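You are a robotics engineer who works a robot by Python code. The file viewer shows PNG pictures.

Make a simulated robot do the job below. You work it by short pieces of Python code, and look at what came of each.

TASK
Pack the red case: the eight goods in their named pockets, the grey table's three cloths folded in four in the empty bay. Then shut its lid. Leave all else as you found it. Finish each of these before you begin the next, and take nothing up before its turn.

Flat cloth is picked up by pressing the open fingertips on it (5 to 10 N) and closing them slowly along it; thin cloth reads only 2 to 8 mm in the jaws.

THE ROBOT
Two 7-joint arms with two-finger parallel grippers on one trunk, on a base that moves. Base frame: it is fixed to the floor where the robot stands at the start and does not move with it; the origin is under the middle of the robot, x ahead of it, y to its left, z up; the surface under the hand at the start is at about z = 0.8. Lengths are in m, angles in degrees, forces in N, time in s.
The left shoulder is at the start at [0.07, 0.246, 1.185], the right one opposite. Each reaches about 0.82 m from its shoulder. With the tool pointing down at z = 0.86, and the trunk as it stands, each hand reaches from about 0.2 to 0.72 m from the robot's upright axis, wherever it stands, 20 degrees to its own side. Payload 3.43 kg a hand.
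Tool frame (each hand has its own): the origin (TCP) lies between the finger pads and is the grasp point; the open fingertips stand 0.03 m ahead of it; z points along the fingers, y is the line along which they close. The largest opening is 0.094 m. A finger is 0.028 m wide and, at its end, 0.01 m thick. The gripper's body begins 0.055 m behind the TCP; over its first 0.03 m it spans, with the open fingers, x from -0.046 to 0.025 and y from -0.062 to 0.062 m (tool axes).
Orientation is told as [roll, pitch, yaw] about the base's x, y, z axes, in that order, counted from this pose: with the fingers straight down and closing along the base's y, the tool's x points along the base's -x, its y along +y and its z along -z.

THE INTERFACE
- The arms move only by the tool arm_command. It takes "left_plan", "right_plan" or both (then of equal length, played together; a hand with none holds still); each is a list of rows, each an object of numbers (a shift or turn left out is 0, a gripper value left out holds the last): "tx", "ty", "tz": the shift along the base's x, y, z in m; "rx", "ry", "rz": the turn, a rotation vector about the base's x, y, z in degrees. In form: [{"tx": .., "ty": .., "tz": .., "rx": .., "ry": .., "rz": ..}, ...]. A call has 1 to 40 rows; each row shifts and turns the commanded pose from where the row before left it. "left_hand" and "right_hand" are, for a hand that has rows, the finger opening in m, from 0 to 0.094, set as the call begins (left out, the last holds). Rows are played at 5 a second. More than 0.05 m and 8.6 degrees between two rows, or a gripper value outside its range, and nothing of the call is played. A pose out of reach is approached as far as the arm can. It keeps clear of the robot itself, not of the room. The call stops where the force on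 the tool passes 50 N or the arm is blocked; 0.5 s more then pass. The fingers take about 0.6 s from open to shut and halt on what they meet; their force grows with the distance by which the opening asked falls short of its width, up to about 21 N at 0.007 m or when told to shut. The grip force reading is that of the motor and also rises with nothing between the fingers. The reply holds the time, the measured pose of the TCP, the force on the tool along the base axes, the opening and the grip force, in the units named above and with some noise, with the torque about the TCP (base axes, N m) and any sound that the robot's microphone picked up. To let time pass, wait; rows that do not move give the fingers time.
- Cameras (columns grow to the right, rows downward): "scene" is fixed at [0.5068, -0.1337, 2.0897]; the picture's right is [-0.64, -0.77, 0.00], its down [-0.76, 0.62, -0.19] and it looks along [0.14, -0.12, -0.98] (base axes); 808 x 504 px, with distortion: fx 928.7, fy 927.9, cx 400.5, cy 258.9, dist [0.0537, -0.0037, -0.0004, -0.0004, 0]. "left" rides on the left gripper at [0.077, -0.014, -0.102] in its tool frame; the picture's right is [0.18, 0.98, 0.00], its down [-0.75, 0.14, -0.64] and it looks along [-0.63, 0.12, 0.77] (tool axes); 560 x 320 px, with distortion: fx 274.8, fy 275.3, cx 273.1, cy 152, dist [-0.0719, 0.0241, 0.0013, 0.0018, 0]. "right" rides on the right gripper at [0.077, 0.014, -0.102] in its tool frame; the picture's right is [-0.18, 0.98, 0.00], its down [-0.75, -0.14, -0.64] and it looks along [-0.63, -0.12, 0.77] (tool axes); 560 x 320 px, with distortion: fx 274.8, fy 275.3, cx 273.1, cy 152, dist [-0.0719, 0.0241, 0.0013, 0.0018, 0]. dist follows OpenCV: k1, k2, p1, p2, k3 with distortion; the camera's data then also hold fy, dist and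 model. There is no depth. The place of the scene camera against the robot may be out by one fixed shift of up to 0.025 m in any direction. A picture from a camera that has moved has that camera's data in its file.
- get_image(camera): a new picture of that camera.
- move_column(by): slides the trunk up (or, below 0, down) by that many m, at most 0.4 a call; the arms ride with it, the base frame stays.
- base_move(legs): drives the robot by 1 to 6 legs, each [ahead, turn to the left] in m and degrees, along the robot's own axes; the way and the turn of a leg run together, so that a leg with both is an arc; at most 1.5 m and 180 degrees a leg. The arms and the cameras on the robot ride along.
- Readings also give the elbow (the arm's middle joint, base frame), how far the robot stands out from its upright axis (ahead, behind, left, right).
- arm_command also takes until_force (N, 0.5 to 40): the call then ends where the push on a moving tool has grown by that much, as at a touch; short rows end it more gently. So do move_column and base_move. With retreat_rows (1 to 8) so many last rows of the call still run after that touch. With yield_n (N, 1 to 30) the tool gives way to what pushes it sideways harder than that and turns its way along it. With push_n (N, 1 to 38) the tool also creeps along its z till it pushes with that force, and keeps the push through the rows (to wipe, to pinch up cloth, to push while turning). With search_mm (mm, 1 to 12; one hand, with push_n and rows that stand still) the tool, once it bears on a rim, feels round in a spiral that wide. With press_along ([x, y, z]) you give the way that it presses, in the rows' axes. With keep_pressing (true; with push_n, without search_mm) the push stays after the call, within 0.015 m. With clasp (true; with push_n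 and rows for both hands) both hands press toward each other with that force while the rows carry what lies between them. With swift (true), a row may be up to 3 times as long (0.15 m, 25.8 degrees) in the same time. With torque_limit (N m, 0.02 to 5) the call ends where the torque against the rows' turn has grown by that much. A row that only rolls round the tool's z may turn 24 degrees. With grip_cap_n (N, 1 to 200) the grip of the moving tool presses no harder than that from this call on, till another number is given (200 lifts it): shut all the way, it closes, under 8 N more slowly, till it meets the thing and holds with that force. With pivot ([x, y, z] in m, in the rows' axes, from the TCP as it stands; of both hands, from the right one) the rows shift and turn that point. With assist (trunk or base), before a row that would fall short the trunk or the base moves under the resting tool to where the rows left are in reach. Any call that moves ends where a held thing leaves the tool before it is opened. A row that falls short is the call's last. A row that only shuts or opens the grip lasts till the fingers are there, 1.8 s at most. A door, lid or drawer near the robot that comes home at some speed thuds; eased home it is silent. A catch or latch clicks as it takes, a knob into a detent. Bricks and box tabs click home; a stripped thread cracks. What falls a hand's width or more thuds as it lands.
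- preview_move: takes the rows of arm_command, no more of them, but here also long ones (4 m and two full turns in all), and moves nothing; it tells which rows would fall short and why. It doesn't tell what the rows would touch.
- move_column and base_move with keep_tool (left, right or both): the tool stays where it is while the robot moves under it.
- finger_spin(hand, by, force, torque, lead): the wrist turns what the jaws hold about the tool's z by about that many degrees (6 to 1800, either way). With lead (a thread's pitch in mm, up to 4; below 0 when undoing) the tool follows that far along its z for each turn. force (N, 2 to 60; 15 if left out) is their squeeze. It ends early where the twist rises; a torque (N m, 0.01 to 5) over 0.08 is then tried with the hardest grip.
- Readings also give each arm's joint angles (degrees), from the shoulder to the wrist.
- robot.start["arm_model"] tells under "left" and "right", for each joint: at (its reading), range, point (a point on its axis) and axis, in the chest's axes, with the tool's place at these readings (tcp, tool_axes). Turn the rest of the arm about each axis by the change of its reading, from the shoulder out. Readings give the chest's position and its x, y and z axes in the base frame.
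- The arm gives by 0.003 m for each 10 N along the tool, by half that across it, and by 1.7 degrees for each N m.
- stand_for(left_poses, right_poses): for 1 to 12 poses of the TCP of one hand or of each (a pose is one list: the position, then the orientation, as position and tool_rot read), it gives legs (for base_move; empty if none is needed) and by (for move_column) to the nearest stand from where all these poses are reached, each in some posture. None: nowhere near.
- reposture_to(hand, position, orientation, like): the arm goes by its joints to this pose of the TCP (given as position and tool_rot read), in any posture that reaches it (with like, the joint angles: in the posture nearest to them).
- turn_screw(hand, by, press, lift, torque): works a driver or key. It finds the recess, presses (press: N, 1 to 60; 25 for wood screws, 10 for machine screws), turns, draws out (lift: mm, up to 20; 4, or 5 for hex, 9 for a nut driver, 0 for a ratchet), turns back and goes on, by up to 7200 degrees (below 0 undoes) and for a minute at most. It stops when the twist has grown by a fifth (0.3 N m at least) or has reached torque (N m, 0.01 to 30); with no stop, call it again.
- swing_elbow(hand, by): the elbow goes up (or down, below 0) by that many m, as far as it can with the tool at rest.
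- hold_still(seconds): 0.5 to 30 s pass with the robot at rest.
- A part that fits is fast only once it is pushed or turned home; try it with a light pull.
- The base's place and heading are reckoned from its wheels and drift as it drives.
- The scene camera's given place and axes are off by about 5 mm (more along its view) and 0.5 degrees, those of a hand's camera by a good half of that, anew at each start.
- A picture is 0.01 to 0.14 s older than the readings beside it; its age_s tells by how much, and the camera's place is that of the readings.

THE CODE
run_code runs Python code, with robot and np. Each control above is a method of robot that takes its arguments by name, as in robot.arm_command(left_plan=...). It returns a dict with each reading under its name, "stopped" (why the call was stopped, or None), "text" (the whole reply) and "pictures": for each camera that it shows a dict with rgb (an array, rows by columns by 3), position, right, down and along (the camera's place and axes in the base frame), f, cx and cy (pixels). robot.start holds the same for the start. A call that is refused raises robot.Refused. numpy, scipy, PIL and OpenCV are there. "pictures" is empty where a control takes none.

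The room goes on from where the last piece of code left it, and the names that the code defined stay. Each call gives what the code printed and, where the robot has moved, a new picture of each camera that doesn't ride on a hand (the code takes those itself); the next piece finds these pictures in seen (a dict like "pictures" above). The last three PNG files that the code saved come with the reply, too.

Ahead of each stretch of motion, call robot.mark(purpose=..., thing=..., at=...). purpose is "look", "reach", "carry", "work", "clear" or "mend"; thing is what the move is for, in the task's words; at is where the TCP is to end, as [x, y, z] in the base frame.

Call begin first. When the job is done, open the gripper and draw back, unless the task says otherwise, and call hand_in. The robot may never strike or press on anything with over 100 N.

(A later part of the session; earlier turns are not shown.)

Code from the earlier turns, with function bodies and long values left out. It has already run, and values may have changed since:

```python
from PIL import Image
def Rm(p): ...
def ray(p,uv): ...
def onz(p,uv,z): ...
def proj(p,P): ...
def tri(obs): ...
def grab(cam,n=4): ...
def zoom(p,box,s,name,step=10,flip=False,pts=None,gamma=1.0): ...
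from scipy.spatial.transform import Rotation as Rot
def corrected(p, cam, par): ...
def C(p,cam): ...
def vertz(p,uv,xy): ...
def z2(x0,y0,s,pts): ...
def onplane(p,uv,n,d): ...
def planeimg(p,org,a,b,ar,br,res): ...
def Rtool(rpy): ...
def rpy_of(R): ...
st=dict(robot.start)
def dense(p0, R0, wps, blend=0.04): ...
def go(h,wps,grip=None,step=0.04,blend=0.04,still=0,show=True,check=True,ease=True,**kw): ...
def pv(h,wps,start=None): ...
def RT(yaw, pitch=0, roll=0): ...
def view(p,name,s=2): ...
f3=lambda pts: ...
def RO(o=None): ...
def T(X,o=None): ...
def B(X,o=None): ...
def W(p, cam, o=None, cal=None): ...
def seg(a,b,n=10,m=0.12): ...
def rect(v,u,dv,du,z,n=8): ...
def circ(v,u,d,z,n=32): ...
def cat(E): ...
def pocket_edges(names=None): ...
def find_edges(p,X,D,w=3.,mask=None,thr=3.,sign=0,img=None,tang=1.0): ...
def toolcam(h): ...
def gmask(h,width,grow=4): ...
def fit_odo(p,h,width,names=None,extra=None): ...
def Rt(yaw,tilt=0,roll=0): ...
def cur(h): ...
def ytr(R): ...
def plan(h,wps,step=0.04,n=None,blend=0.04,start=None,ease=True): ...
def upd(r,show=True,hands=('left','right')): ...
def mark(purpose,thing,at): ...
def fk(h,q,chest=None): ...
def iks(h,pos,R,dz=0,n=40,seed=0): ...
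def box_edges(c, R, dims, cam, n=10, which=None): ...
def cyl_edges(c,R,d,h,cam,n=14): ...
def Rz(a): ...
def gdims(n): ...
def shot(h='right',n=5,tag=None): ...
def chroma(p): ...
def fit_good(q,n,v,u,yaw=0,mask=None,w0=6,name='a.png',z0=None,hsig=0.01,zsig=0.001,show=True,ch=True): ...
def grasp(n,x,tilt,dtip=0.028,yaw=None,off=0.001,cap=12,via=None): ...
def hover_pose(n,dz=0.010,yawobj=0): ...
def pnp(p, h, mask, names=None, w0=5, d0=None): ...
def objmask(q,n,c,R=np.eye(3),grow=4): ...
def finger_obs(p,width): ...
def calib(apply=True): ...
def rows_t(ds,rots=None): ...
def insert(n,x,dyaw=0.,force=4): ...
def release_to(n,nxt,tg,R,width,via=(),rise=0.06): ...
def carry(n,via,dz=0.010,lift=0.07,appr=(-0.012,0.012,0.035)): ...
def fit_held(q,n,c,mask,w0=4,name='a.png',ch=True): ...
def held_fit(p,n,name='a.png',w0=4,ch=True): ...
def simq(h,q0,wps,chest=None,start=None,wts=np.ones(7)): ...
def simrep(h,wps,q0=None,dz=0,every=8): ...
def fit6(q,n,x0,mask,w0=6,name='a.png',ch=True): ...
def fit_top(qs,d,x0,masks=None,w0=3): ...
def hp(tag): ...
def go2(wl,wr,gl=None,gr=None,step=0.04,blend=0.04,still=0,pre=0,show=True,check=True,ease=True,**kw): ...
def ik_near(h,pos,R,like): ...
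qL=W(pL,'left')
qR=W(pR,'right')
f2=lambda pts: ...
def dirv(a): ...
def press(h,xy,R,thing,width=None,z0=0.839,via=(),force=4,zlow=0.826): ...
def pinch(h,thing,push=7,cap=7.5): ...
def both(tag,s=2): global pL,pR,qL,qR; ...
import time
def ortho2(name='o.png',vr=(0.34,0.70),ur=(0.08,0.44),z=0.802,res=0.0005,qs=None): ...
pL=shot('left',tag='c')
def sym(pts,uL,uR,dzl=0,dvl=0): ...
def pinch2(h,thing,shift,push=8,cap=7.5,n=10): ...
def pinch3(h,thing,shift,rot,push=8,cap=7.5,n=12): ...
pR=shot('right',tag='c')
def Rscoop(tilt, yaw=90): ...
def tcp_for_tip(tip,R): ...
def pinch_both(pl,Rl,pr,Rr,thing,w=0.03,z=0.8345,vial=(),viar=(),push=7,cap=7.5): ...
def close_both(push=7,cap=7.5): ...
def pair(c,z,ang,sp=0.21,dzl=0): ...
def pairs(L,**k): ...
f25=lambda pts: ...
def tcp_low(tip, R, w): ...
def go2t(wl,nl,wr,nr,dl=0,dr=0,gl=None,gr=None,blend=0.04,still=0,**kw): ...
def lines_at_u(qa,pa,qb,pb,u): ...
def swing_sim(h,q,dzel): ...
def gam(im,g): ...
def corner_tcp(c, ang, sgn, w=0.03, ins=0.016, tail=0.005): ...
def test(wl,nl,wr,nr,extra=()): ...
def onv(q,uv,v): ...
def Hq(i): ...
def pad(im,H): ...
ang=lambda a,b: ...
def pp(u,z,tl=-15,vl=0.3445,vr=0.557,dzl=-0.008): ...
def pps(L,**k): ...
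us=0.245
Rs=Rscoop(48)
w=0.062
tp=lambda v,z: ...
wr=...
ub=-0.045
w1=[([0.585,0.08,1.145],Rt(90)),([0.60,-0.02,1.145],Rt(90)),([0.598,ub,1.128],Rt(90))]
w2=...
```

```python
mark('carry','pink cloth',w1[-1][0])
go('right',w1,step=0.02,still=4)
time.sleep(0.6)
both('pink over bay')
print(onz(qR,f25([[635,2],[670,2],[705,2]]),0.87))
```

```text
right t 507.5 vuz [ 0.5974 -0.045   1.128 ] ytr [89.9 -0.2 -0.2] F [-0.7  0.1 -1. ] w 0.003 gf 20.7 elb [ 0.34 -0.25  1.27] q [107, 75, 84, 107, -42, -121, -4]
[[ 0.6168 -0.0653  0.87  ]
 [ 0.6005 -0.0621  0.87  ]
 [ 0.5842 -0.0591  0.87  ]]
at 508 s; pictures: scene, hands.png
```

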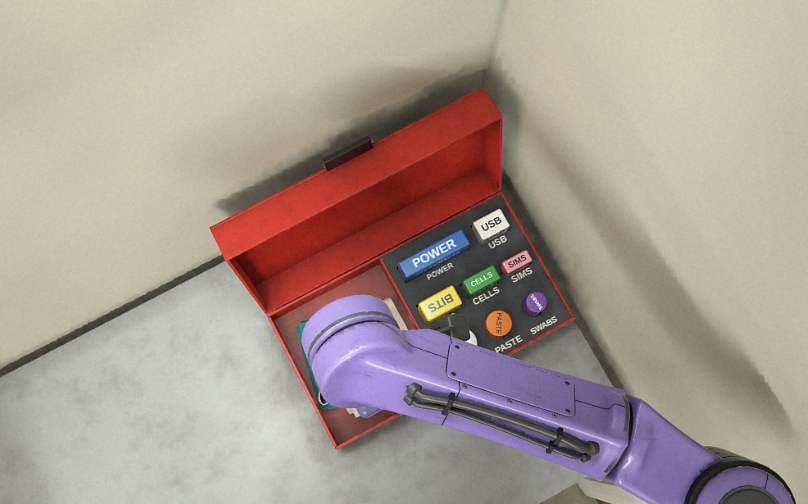

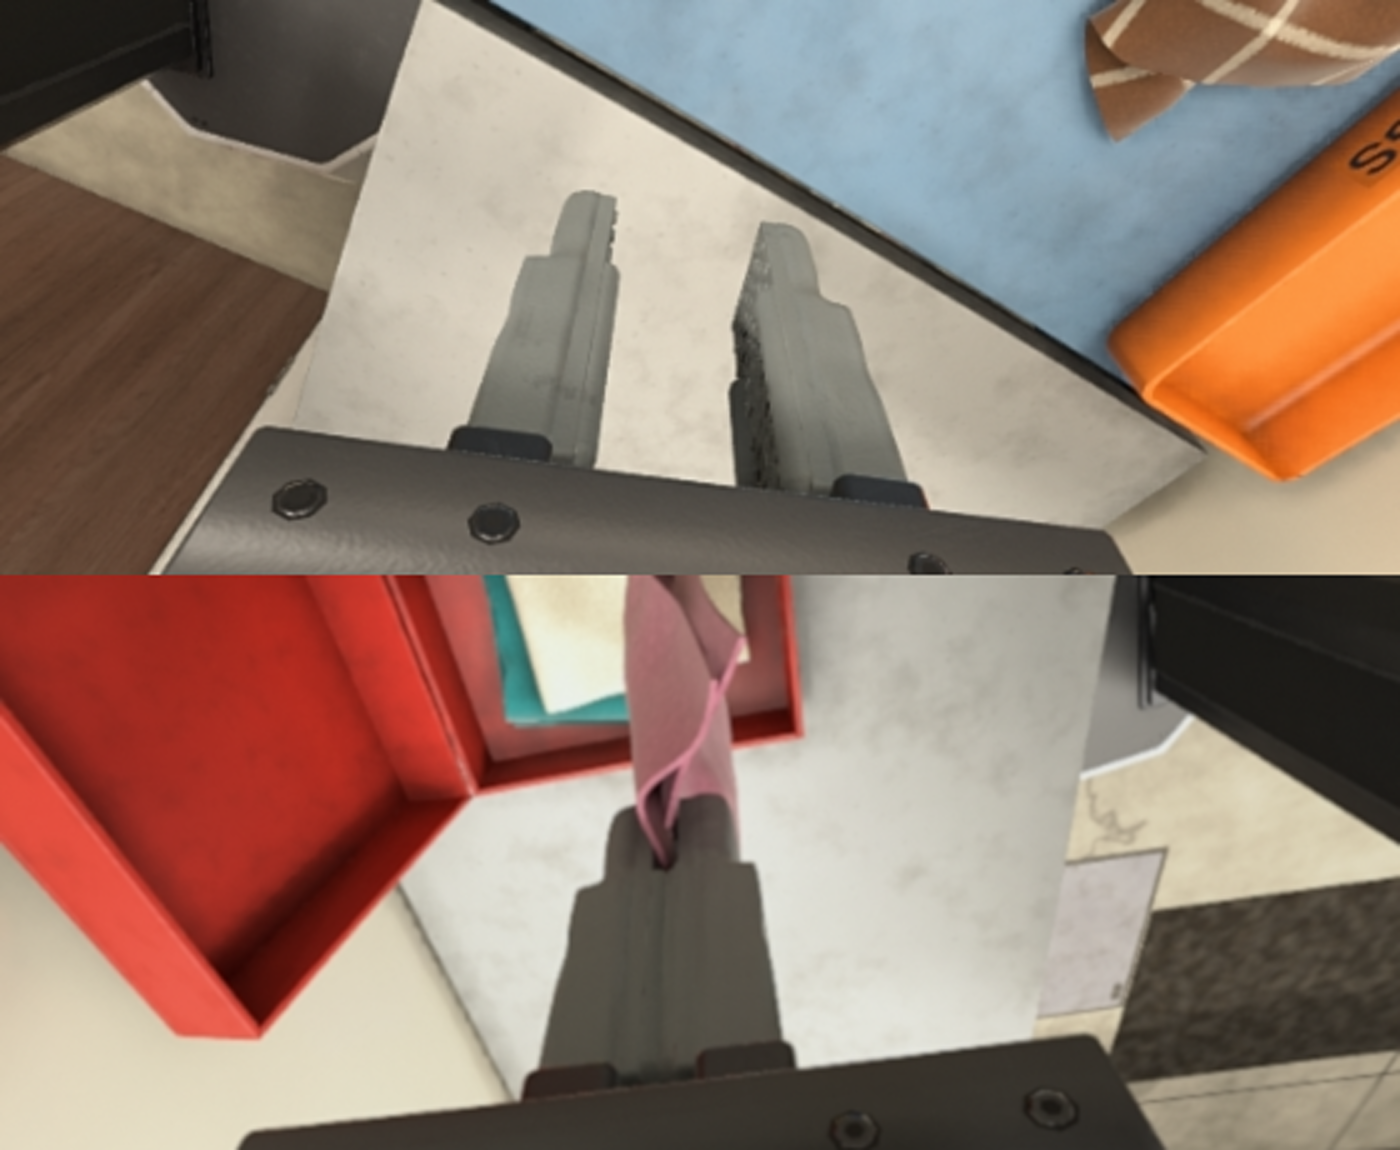

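```python
w2=[([0.589,ub,1.102],Rt(90)),([0.593,ub,1.088],Rt(90)),([0.64,ub,1.061],Rt(90)),(tcp_for_tip([0.724,ub,0.947],Rscoop(15)),Rscoop(15))]
mark('work','pink cloth',w2[-1][0])
go('right',w2,step=0.013,blend=0.01,still=2)
both('pink bay half')
qs=W(grab('scene'),'scene'); ortho2('o.png',vr=(0.52,0.78),ur=(-0.16,0.06),z=0.832,res=0.0004,qs=(qs,qR))
```

```text
right t 511.9 vuz [ 0.717  -0.0457  0.9751] ytr [ 90.3   0.1 -14.5] F [-1.6 -0.5 -1. ] w 0.0033 gf 21.7 elb [ 0.39 -0.22  1.23] q [86, 64, 82, 88, -78, -79, -29]
at 512 s; pictures: scene, hands.png, o.png
```

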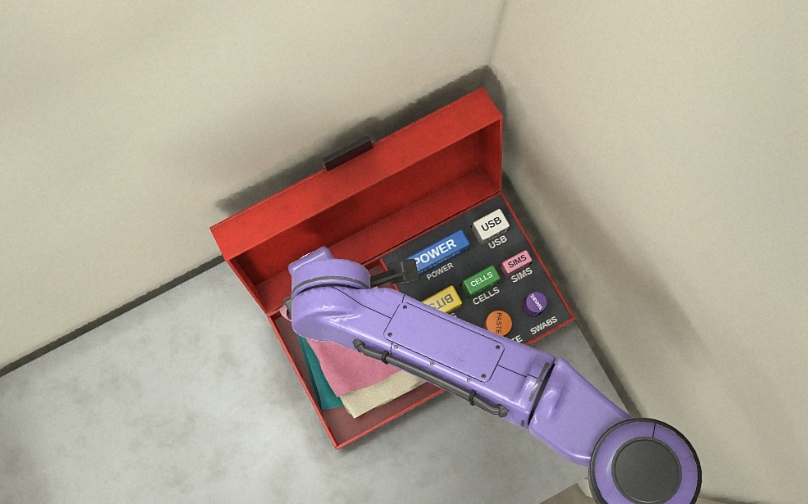

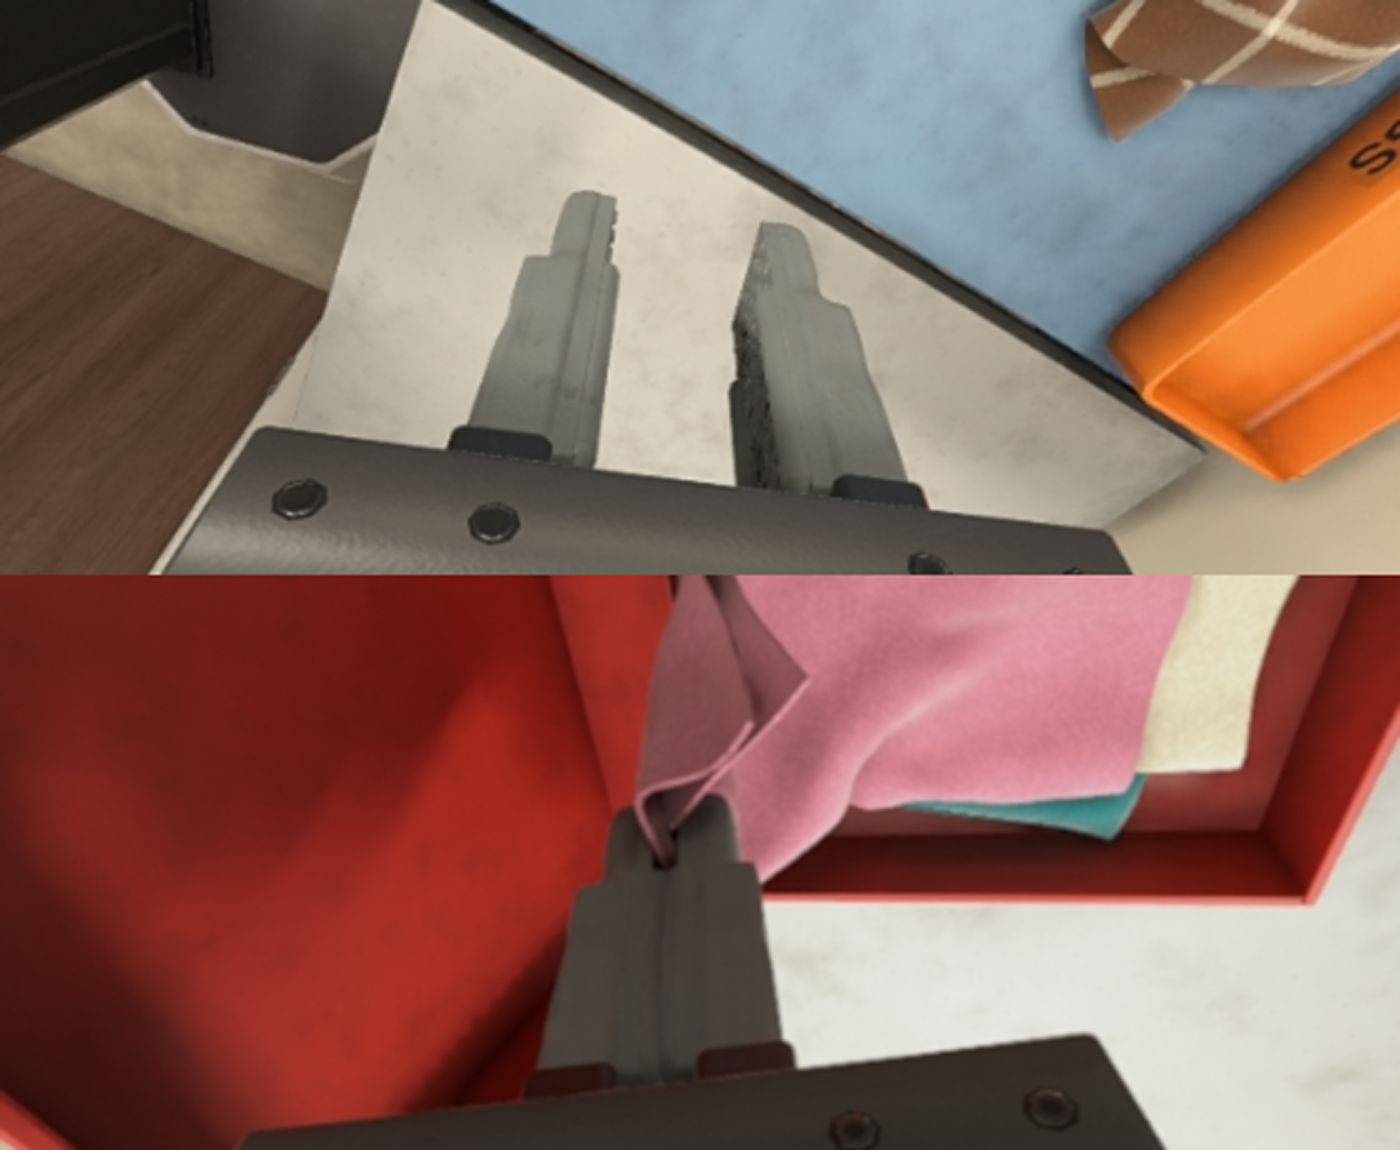

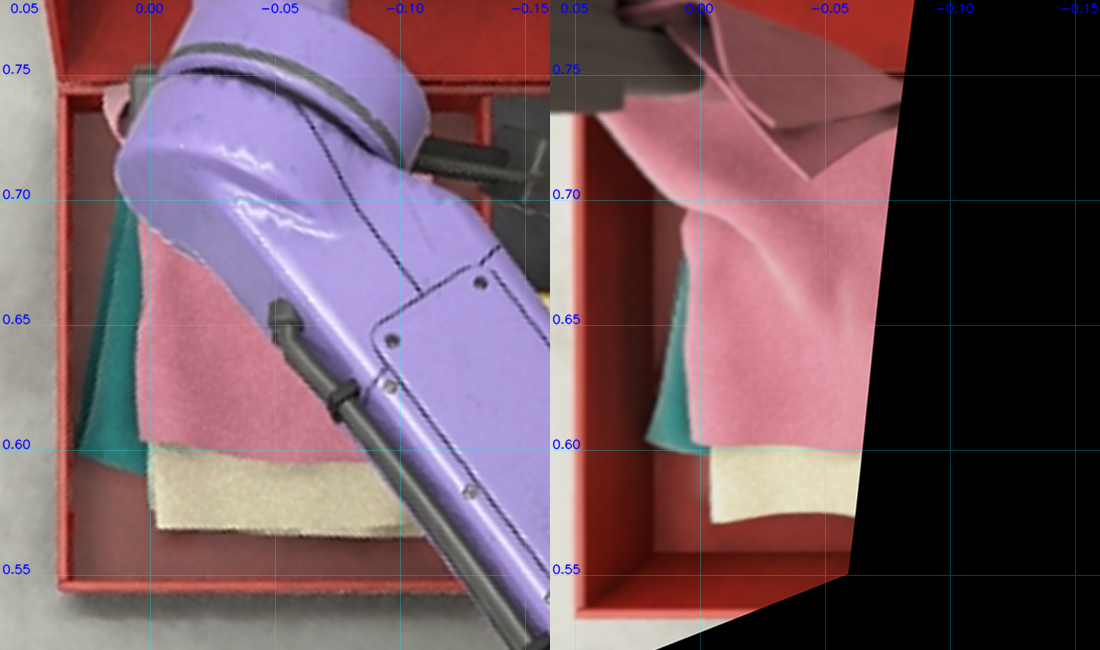

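```python
ub=-0.053; R28=Rot.from_euler('z',-2,degrees=True).as_matrix()@Rscoop(28)
w3=[(tcp_for_tip([0.675,-0.05,0.905],Rscoop(20)),Rscoop(20)),(tcp_for_tip([0.626,ub,0.861],R28),R28),(tcp_for_tip([0.613,ub,0.848],R28),R28)]
simrep('right',w3,every=100)
mark('work','pink cloth',w3[-1][0])
go('right',w3,step=0.014,blend=0.01,still=1)
both('pink bay folded')
qs=W(grab('scene'),'scene'); ortho2('o.png',vr=(0.52,0.78),ur=(-0.16,0.06),z=0.838,res=0.0004,qs=(qs,qR))
```

```text
[ 86.  64.  82.  88. -78. -79. -29.] [ 0.39 -0.22  1.23]
[  72.   79.   74.  116. -125.  -58.   -1.] [ 0.32 -0.27  1.21]
min elbow u [ 0.317 -0.266  1.21 ]
right t 515.2 vuz [ 0.5987 -0.0522  0.8749] ytr [ 88.1  -0.  -28.2] F [-0.9 -0.8 -0.9] w 0.003 gf 21.0 elb [ 0.32 -0.27  1.21] q [73, 80, 73, 116, -125, -58, -1]
at 515 s; pictures: scene, hands.png, o.png
```

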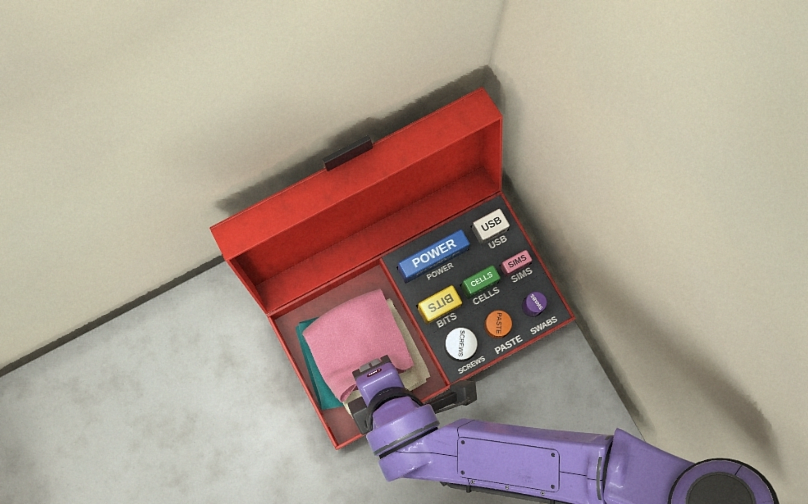

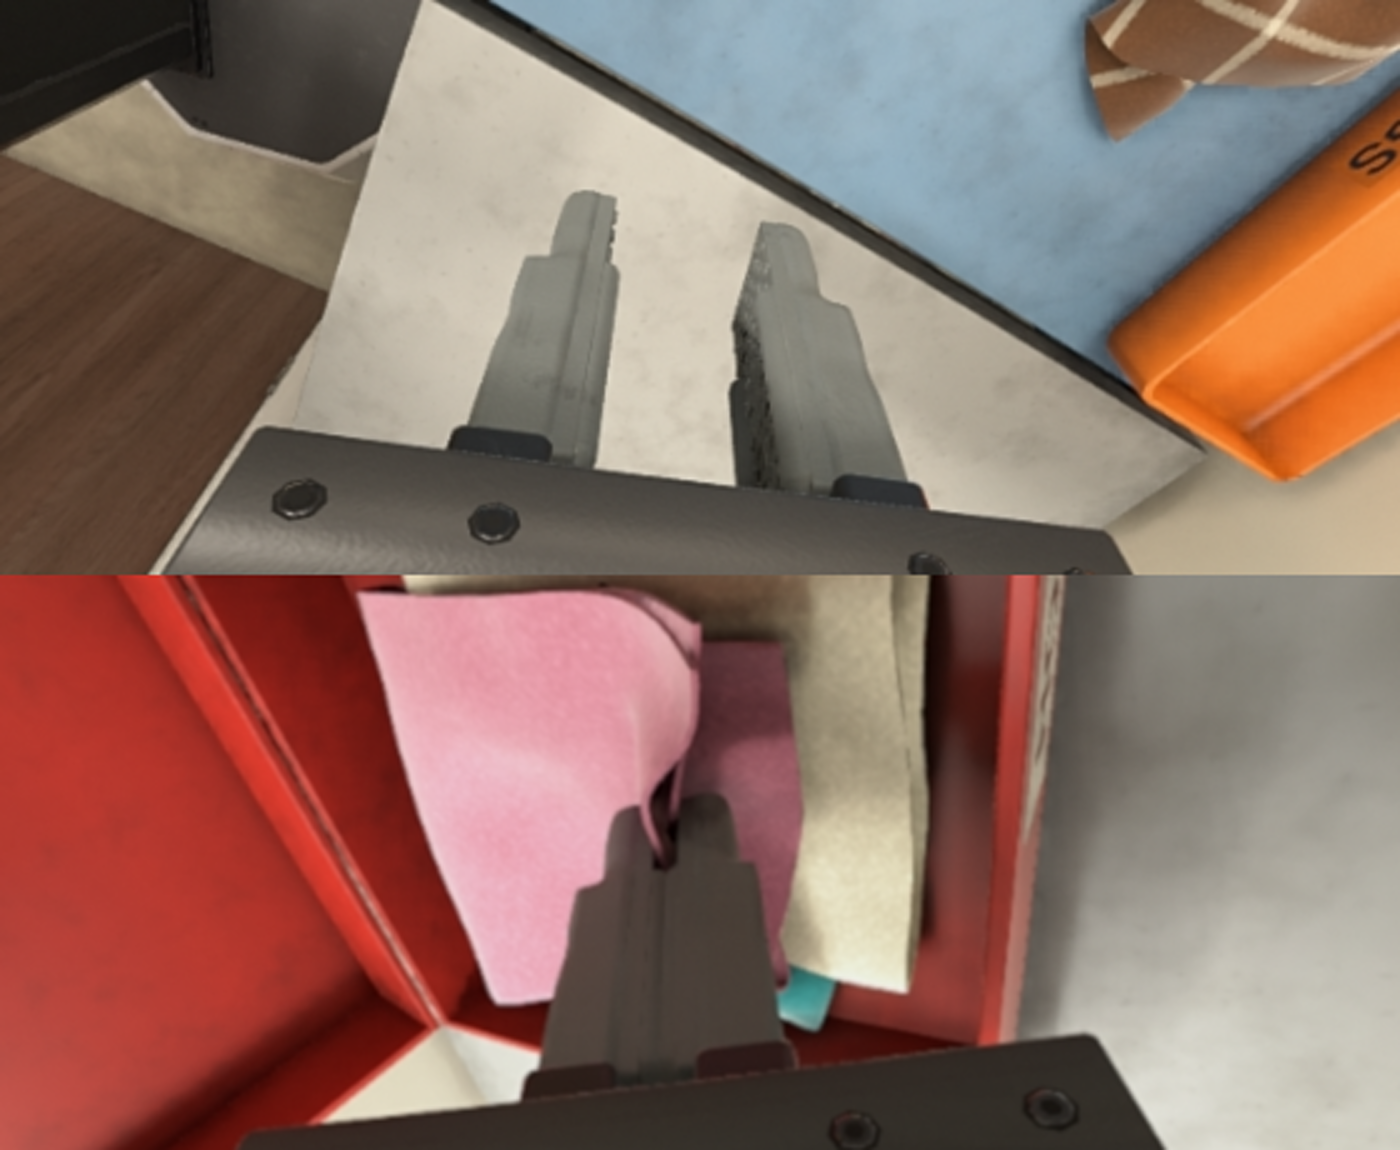

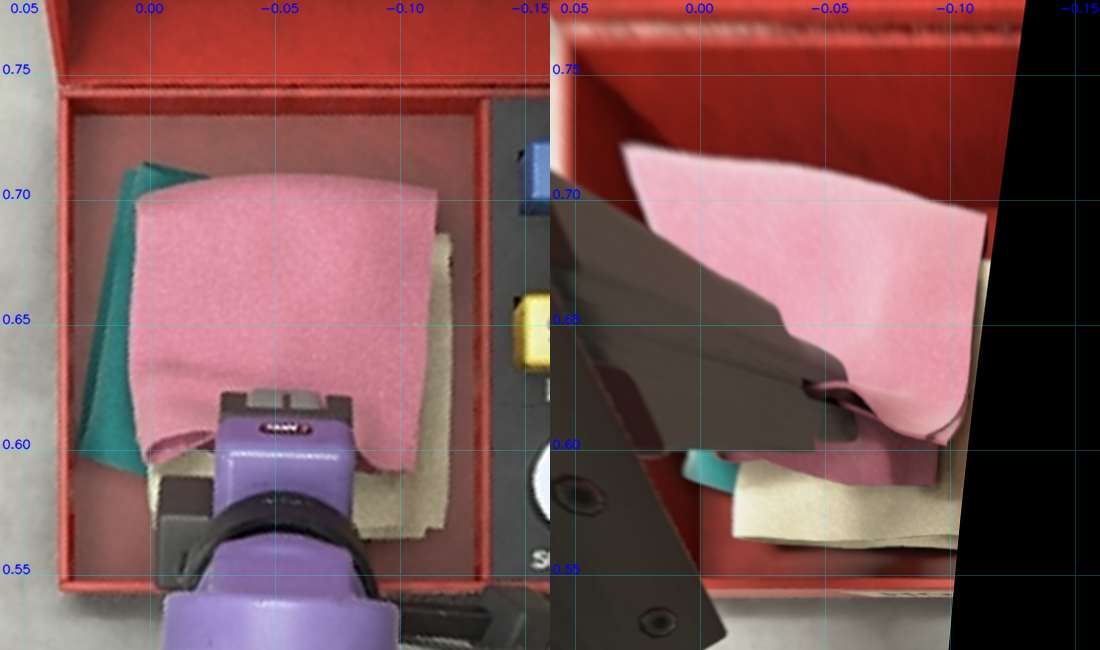

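```python
zoom(pR,(200,0,380,130),7,'z.png',gamma=0.8)
qs=W(grab('scene',10),'scene'); zoom(qs,(290,280,440,430),7,'z2.png')
print(qR['position'])
print(tri([(qR,f25([782,643-575])),(qs,[414,366])]), tri([(qR,f25([700,625-575])),(qs,[414,366])]), tri([(qR,f25([360,592-575])),(qs,[380,289])]))
```

```text
[ 0.5337 -0.129   0.957 ]
(array([ 0.5863, -0.1004,  0.8465]), [0.0056, 0.0056]) (array([ 0.5893, -0.1039,  0.86  ]), [0.0001, 0.0001]) (array([ 0.7042, -0.114 ,  0.8296]), [0.0006, 0.0006])
at 515 s; pictures: z.png, z2.png
```

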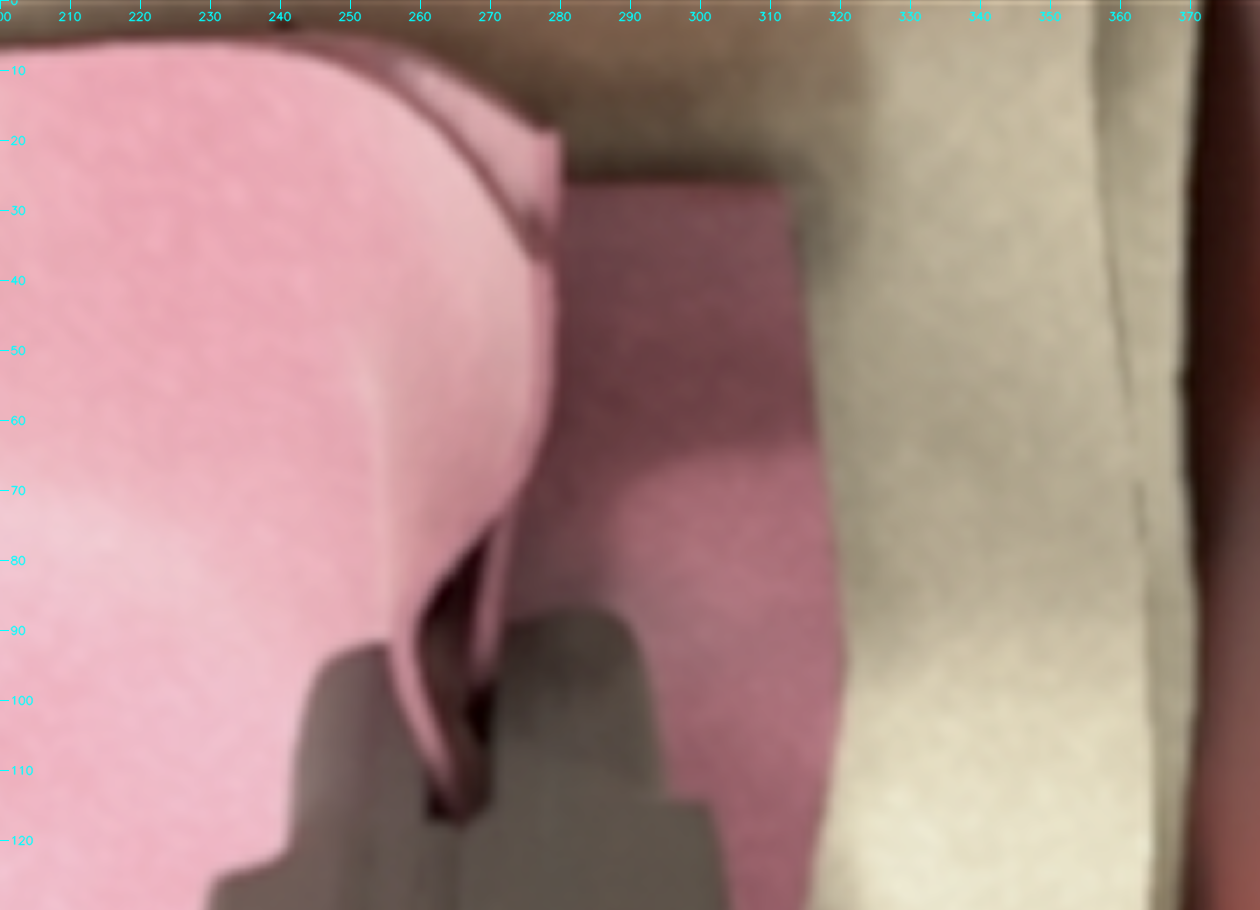

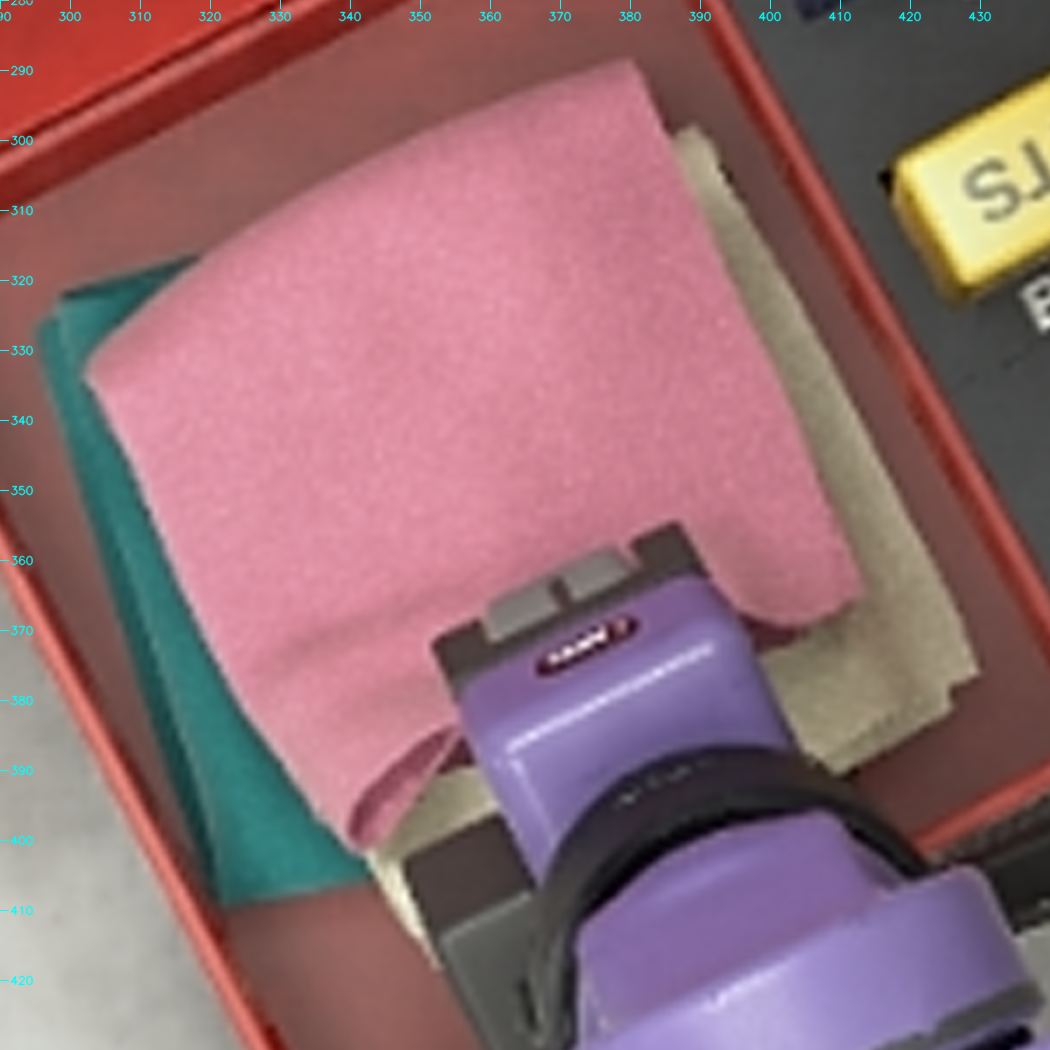

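```python
pR10=grab('right',16); q10=W(pR10,'right')
for z in(0.825,0.83,0.835,0.84):
    X=onz(q10,np.array([[312,26.5],[282,26.5],[320.5,95],[314,135]]),z); print(z,X.round(4).tolist(),proj(qs,X).round(1).tolist())
im=zoom(pR10,(230,0,350,70),11,None,gamma=0.55)
im2=zoom(pR10,(280,110,350,190),9,None,gamma=0.7)
Image.fromarray(im).save('z.png'); Image.fromarray(im2).save('z2.png')
zoom(qs,(380,345,430,395),16,'z3.png',gamma=0.7)
```

```text
0.825 [[0.5921, -0.0902, 0.825], [0.6088, -0.0913, 0.825], [0.5921, -0.0516, 0.825], [0.6001, -0.0215, 0.825]] [[403.6, 370.9], [398.4, 359.5], [378.1, 384.7], [355.3, 390.3]]
0.83 [[0.5898, -0.0917, 0.83], [0.606, -0.0928, 0.83], [0.5899, -0.0545, 0.83], [0.5976, -0.0255, 0.83]] [[405.4, 371.6], [400.3, 360.5], [380.8, 384.9], [358.8, 390.3]]
0.835 [[0.5876, -0.0932, 0.835], [0.6031, -0.0942, 0.835], [0.5877, -0.0575, 0.835], [0.5951, -0.0296, 0.835]] [[407.2, 372.3], [402.3, 361.6], [383.5, 385.2], [362.2, 390.3]]
0.84 [[0.5854, -0.0946, 0.84], [0.6003, -0.0956, 0.84], [0.5855, -0.0604, 0.84], [0.5926, -0.0337, 0.84]] [[409.0, 373.0], [404.3, 362.7], [386.2, 385.4], [365.7, 390.4]]
at 515 s; pictures: z.png, z2.png, z3.png
```

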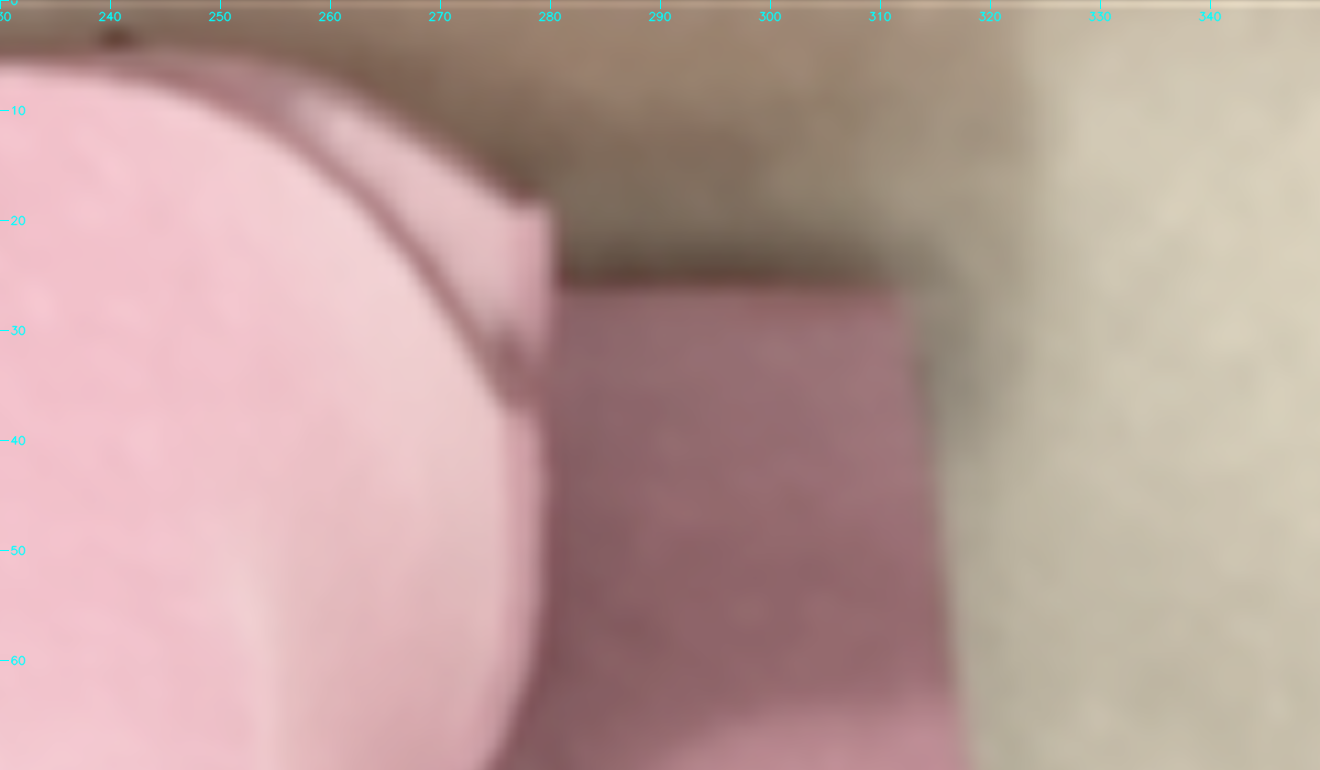

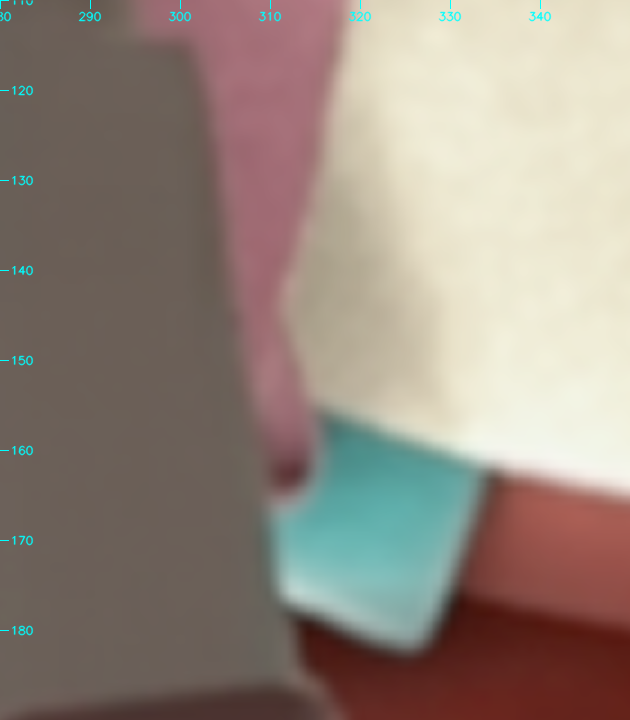

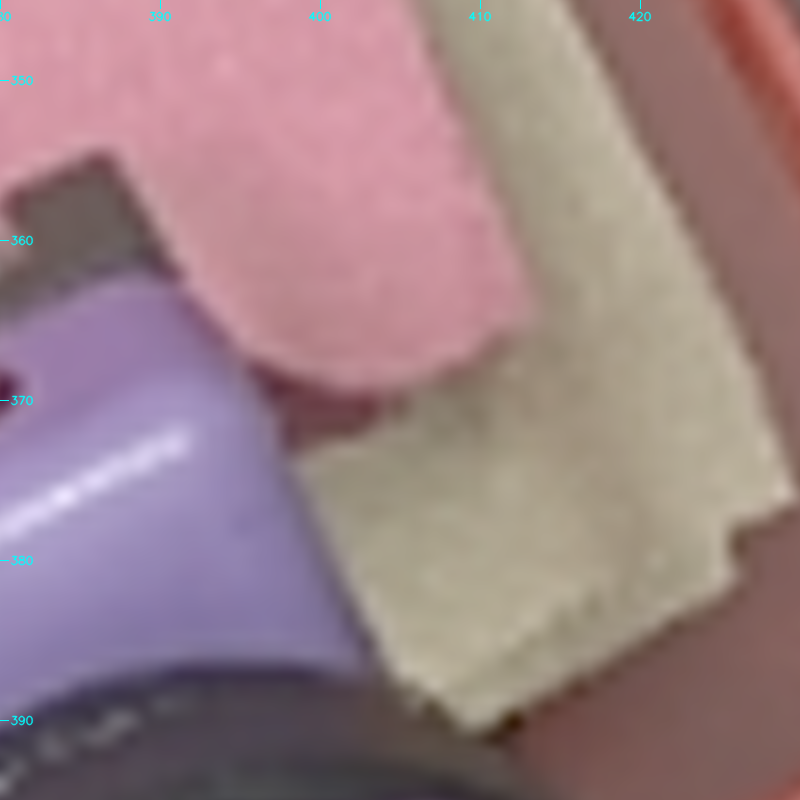

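```python
print(cur('left')[0],cur('right')[0],st['right_grip_width'])
wr=[(tcp_for_tip([0.63,-0.05,0.90],Rscoop(20)),Rscoop(20)),(tcp_for_tip([0.635,-0.048,0.98],Rscoop(6)),Rscoop(6)),([0.615,-0.046,1.09],Rt(90)),([0.605,-0.035,1.14],Rt(95)),([0.595,0.04,1.148],Rt(125)),([0.585,0.12,1.145],Rt(165))]
RL=Rt(-75,35)
wl=[([0.48,0.40,0.965],Rt(-73,16)),([0.535,0.275,0.935],RL)]
simrep('right',wr,every=10); simrep('left',wl,every=30)
print(test(wl,16,wr,26))
# where would the hem show in the left camera?
pc=np.array(wl[-1][0])+RL@np.array([0.077,-0.014,-0.102]); q=dict(qL); q['position']=pc
Rn=RL@cur('left')[1].T
for k in('right','down','along'): q[k]=Rn@qL[k]
print(pc,proj(q,np.array([[0.525,0.135,0.888],[0.645,0.105,0.888],[0.645,0.105,0.95],[0.585,0.12,1.0]])))
```

```text
[0.4497 0.5    0.9799] [ 0.5987 -0.0522  0.8749] 0.003
[  73.   80.   73.  116. -125.  -58.   -1.] [ 0.32 -0.27  1.21]
[ 86.  77.  80. 110. -81. -82. -19.] [ 0.33 -0.26  1.23]
[  98.   74.   84.  105.  -53. -110.  -12.] [ 0.35 -0.25  1.25]
[ 105.   71.   87.  105.  -39. -124.  -10.] [ 0.36 -0.24  1.27]
[ 104.   65.   89.  106.  -38. -124.  -22.] [ 0.38 -0.22  1.28]
[ 102.   60.   92.  106.  -38. -124.  -34.] [ 0.4  -0.21  1.28]
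[  99.   55.   94.  106.  -38. -124.  -46.] [ 0.42 -0.18  1.27]
[  98.   51.   96.  105.  -38. -125.  -54.] [ 0.43 -0.17  1.27]
min elbow u [ 0.316 -0.267  1.212]
[115.  49.  50. 118. -63. -76.   2.] [0.23 0.71 1.31]
[104.  41.  59. 113. -67. -58.  -3.] [0.28 0.69 1.28]
[ 91.  29.  66. 101. -70. -43. -11.] [0.32 0.64 1.23]
[ 88.  27.  68.  98. -70. -40. -14.] [0.33 0.63 1.22]
min elbow u [0.327 0.634 1.221]
every row is in reach
[0.49   0.3888 0.9744] [[210.0518 126.1307]
 [303.4247 156.2344]
 [299.2908 208.062 ]
 [249.1098 251.3555]]
at 515 s; pictures: scene
```

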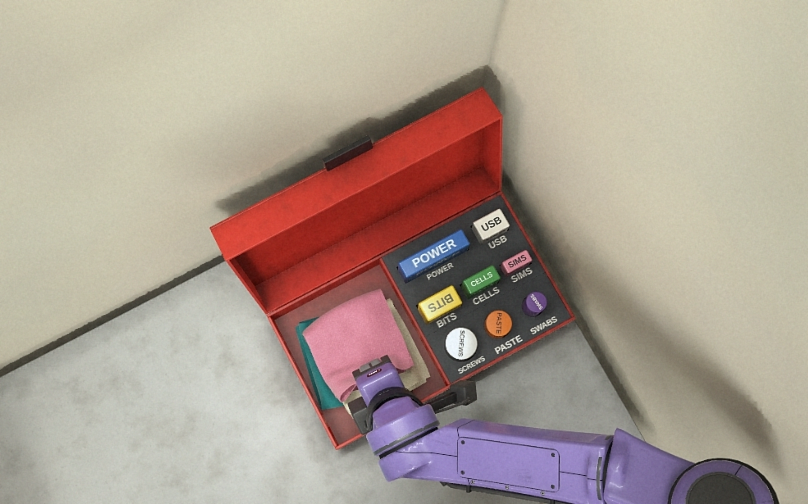

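```python
RL=Rt(-75,32)
wl=[([0.48,0.41,0.995],Rt(-73,15)),([0.535,0.285,1.005],RL)]
mark('look','pink cloth',wr[-1][0])
go2t(wl,16,wr,28,dl=10,gl=0.09,still=3)
time.sleep(1.0)
both('pink inspect'); zoom(pL,(170,30,390,190),6,'z.png',gamma=1.0)
```

```text
left t 521.4 vuz [0.5357 0.2841 1.0048] ytr [-74.9  32.2  -0.1] F [1.1 0.8 0.8] w 0.0899 gf 0.1 elb [0.32 0.64 1.27] q [97, 29, 70, 102, -62, -49, -10]
right t 521.4 vuz [0.585  0.1202 1.1451] ytr [164.7  -0.1  -0.1] F [-0.4  0.1 -0.8] w 0.003 gf 21.1 elb [ 0.43 -0.17  1.27] q [96, 51, 98, 105, -39, -126, -54]
at 522 s; pictures: scene, hands.png, z.png
```

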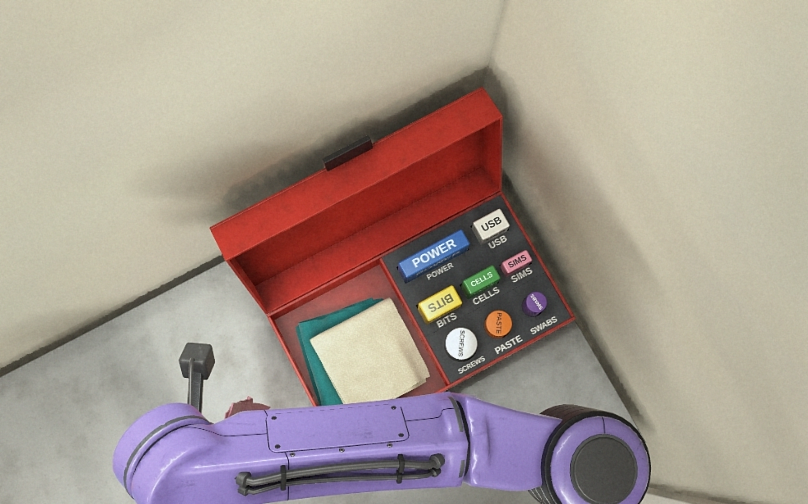

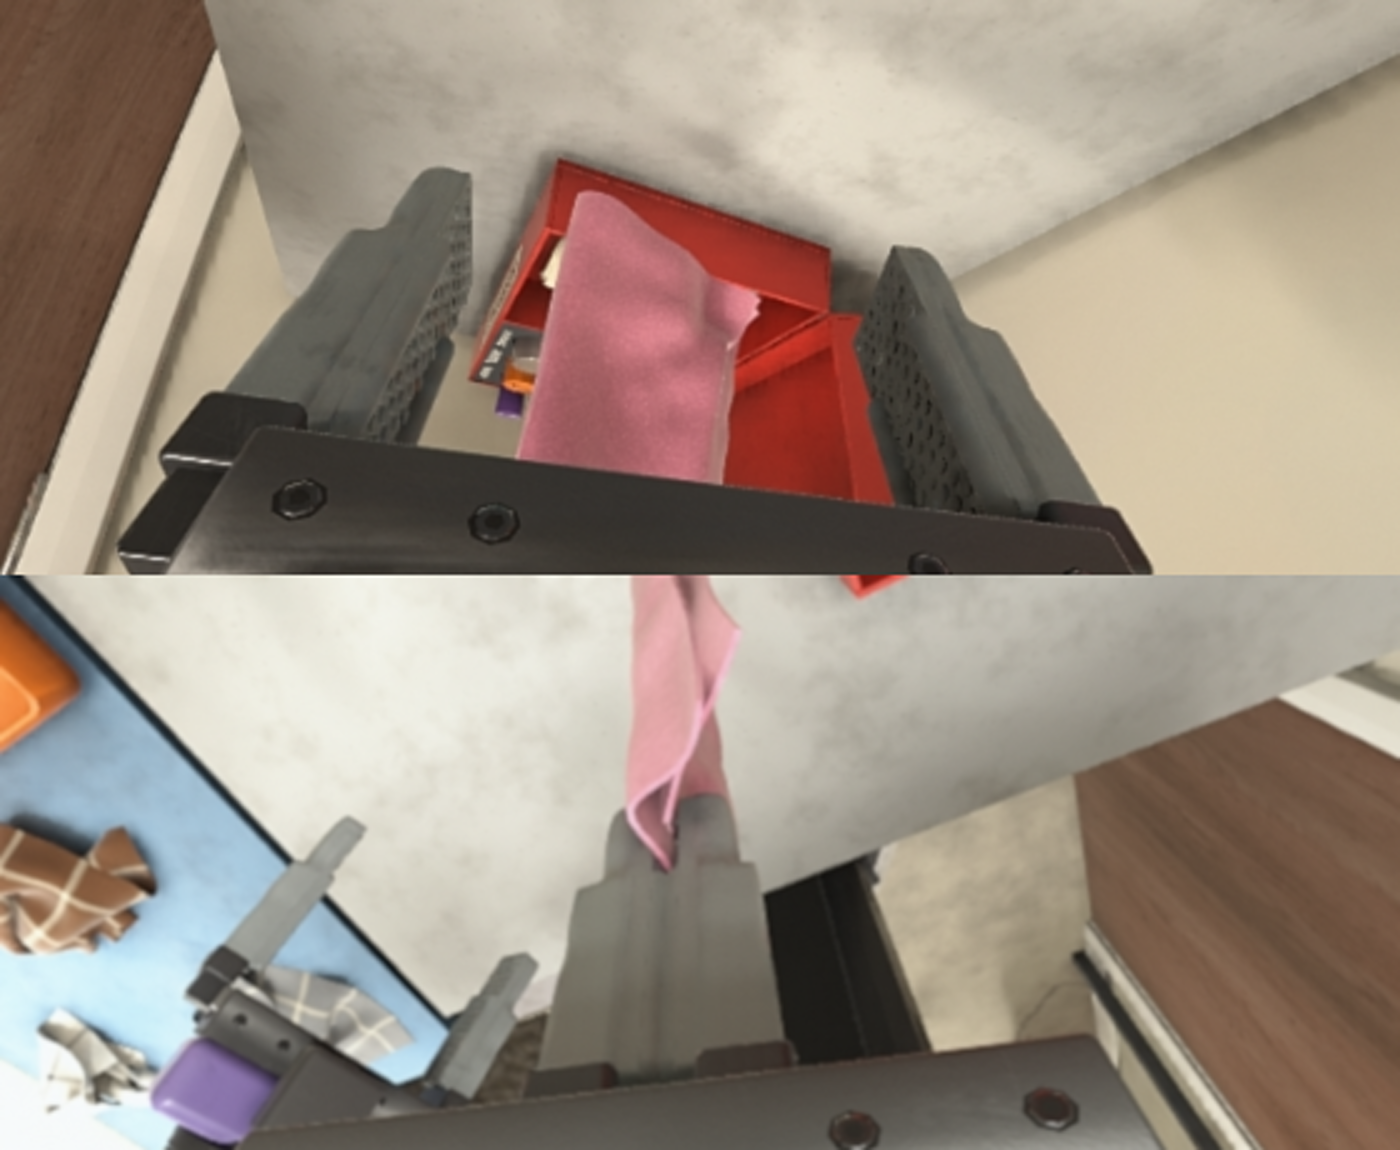

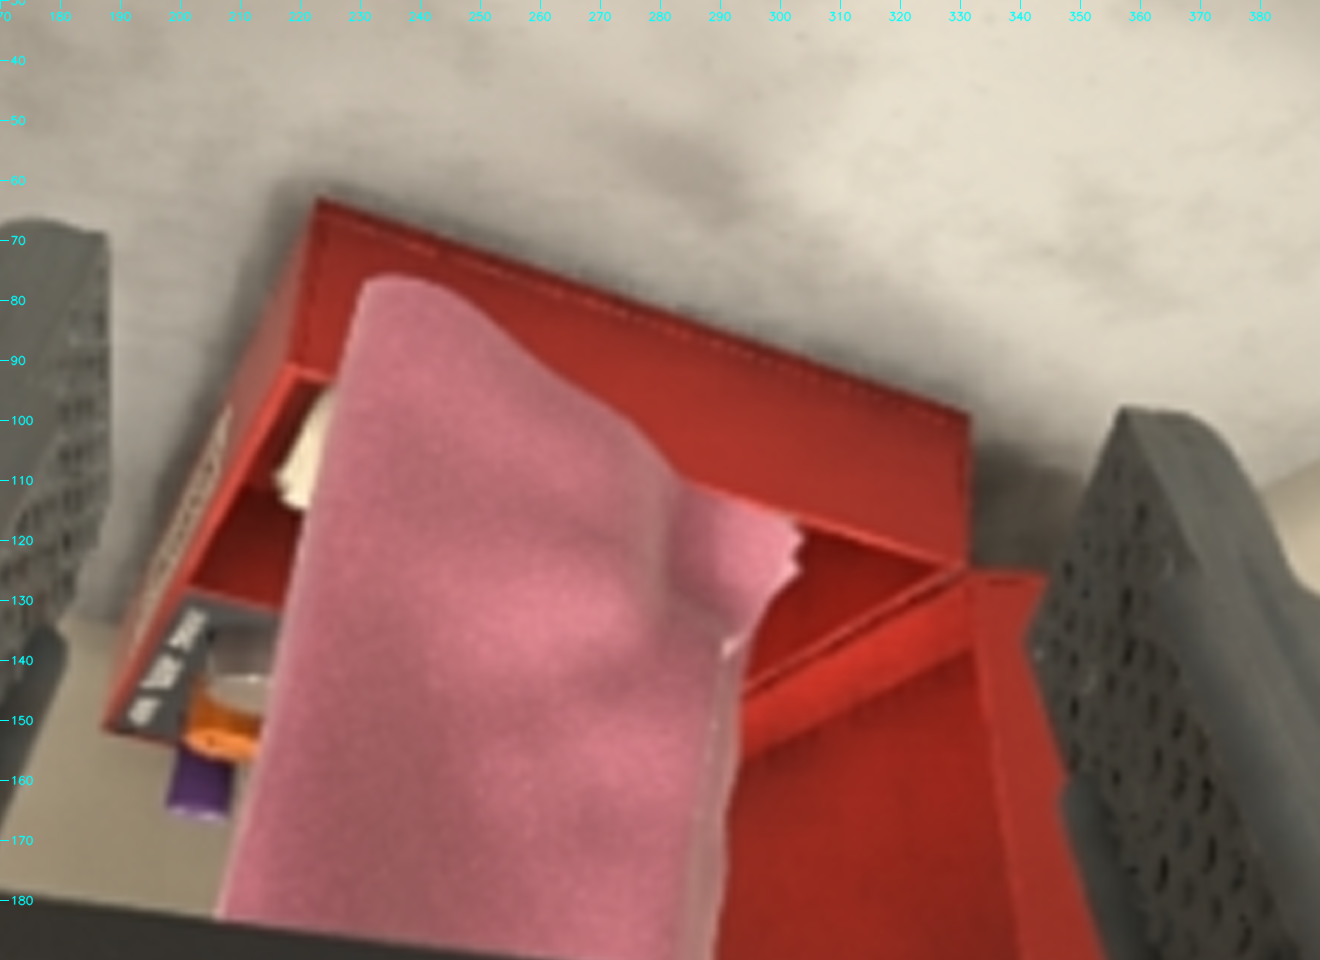

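```python
p,R=cur('right'); nrm=R[:,1]; xa=R[:,0]
def onstrip(q,uv,off=0):
    d=ray(q,np.array(uv,float)); o=np.array(q['position']); n=nrm*np.sign(nrm[1]); t=((p+n*off-o)@n)/(d@n); X=o+d*t[:,None]
    return np.c_[(X-p)@xa,X[:,2]]
pts=[[231,77],[243,79],[260,92],[275,101],[283,109],[304,119],[303,125],[291,139],[294,150],[289,185],[207,182],[222,115]]
for off in(0.012,0,-0.012): print(off,onstrip(qL,pts,off).round(3).tolist())
qs=W(grab('scene',10),'scene'); zoom(qs,(210,385,280,420),16,'z2.png')
zoom(pL,(255,85,320,190),11,'z.png',gamma=1.3)
```

```text
0.012 [[-0.053, 0.892], [-0.039, 0.887], [-0.015, 0.892], [0.007, 0.894], [0.021, 0.9], [0.056, 0.899], [0.055, 0.908], [0.037, 0.933], [0.043, 0.945], [0.04, 0.987], [-0.059, 1.005], [-0.056, 0.937]]
0 [[-0.048, 0.883], [-0.032, 0.878], [-0.007, 0.884], [0.016, 0.886], [0.03, 0.892], [0.067, 0.892], [0.066, 0.901], [0.048, 0.926], [0.054, 0.939], [0.051, 0.984], [-0.053, 1.003], [-0.05, 0.931]]
-0.012 [[-0.042, 0.875], [-0.026, 0.87], [0.001, 0.876], [0.025, 0.878], [0.04, 0.884], [0.079, 0.884], [0.078, 0.893], [0.058, 0.92], [0.065, 0.934], [0.061, 0.981], [-0.048, 1.0], [-0.045, 0.925]]
at 522 s; pictures: z2.png, z.png
```

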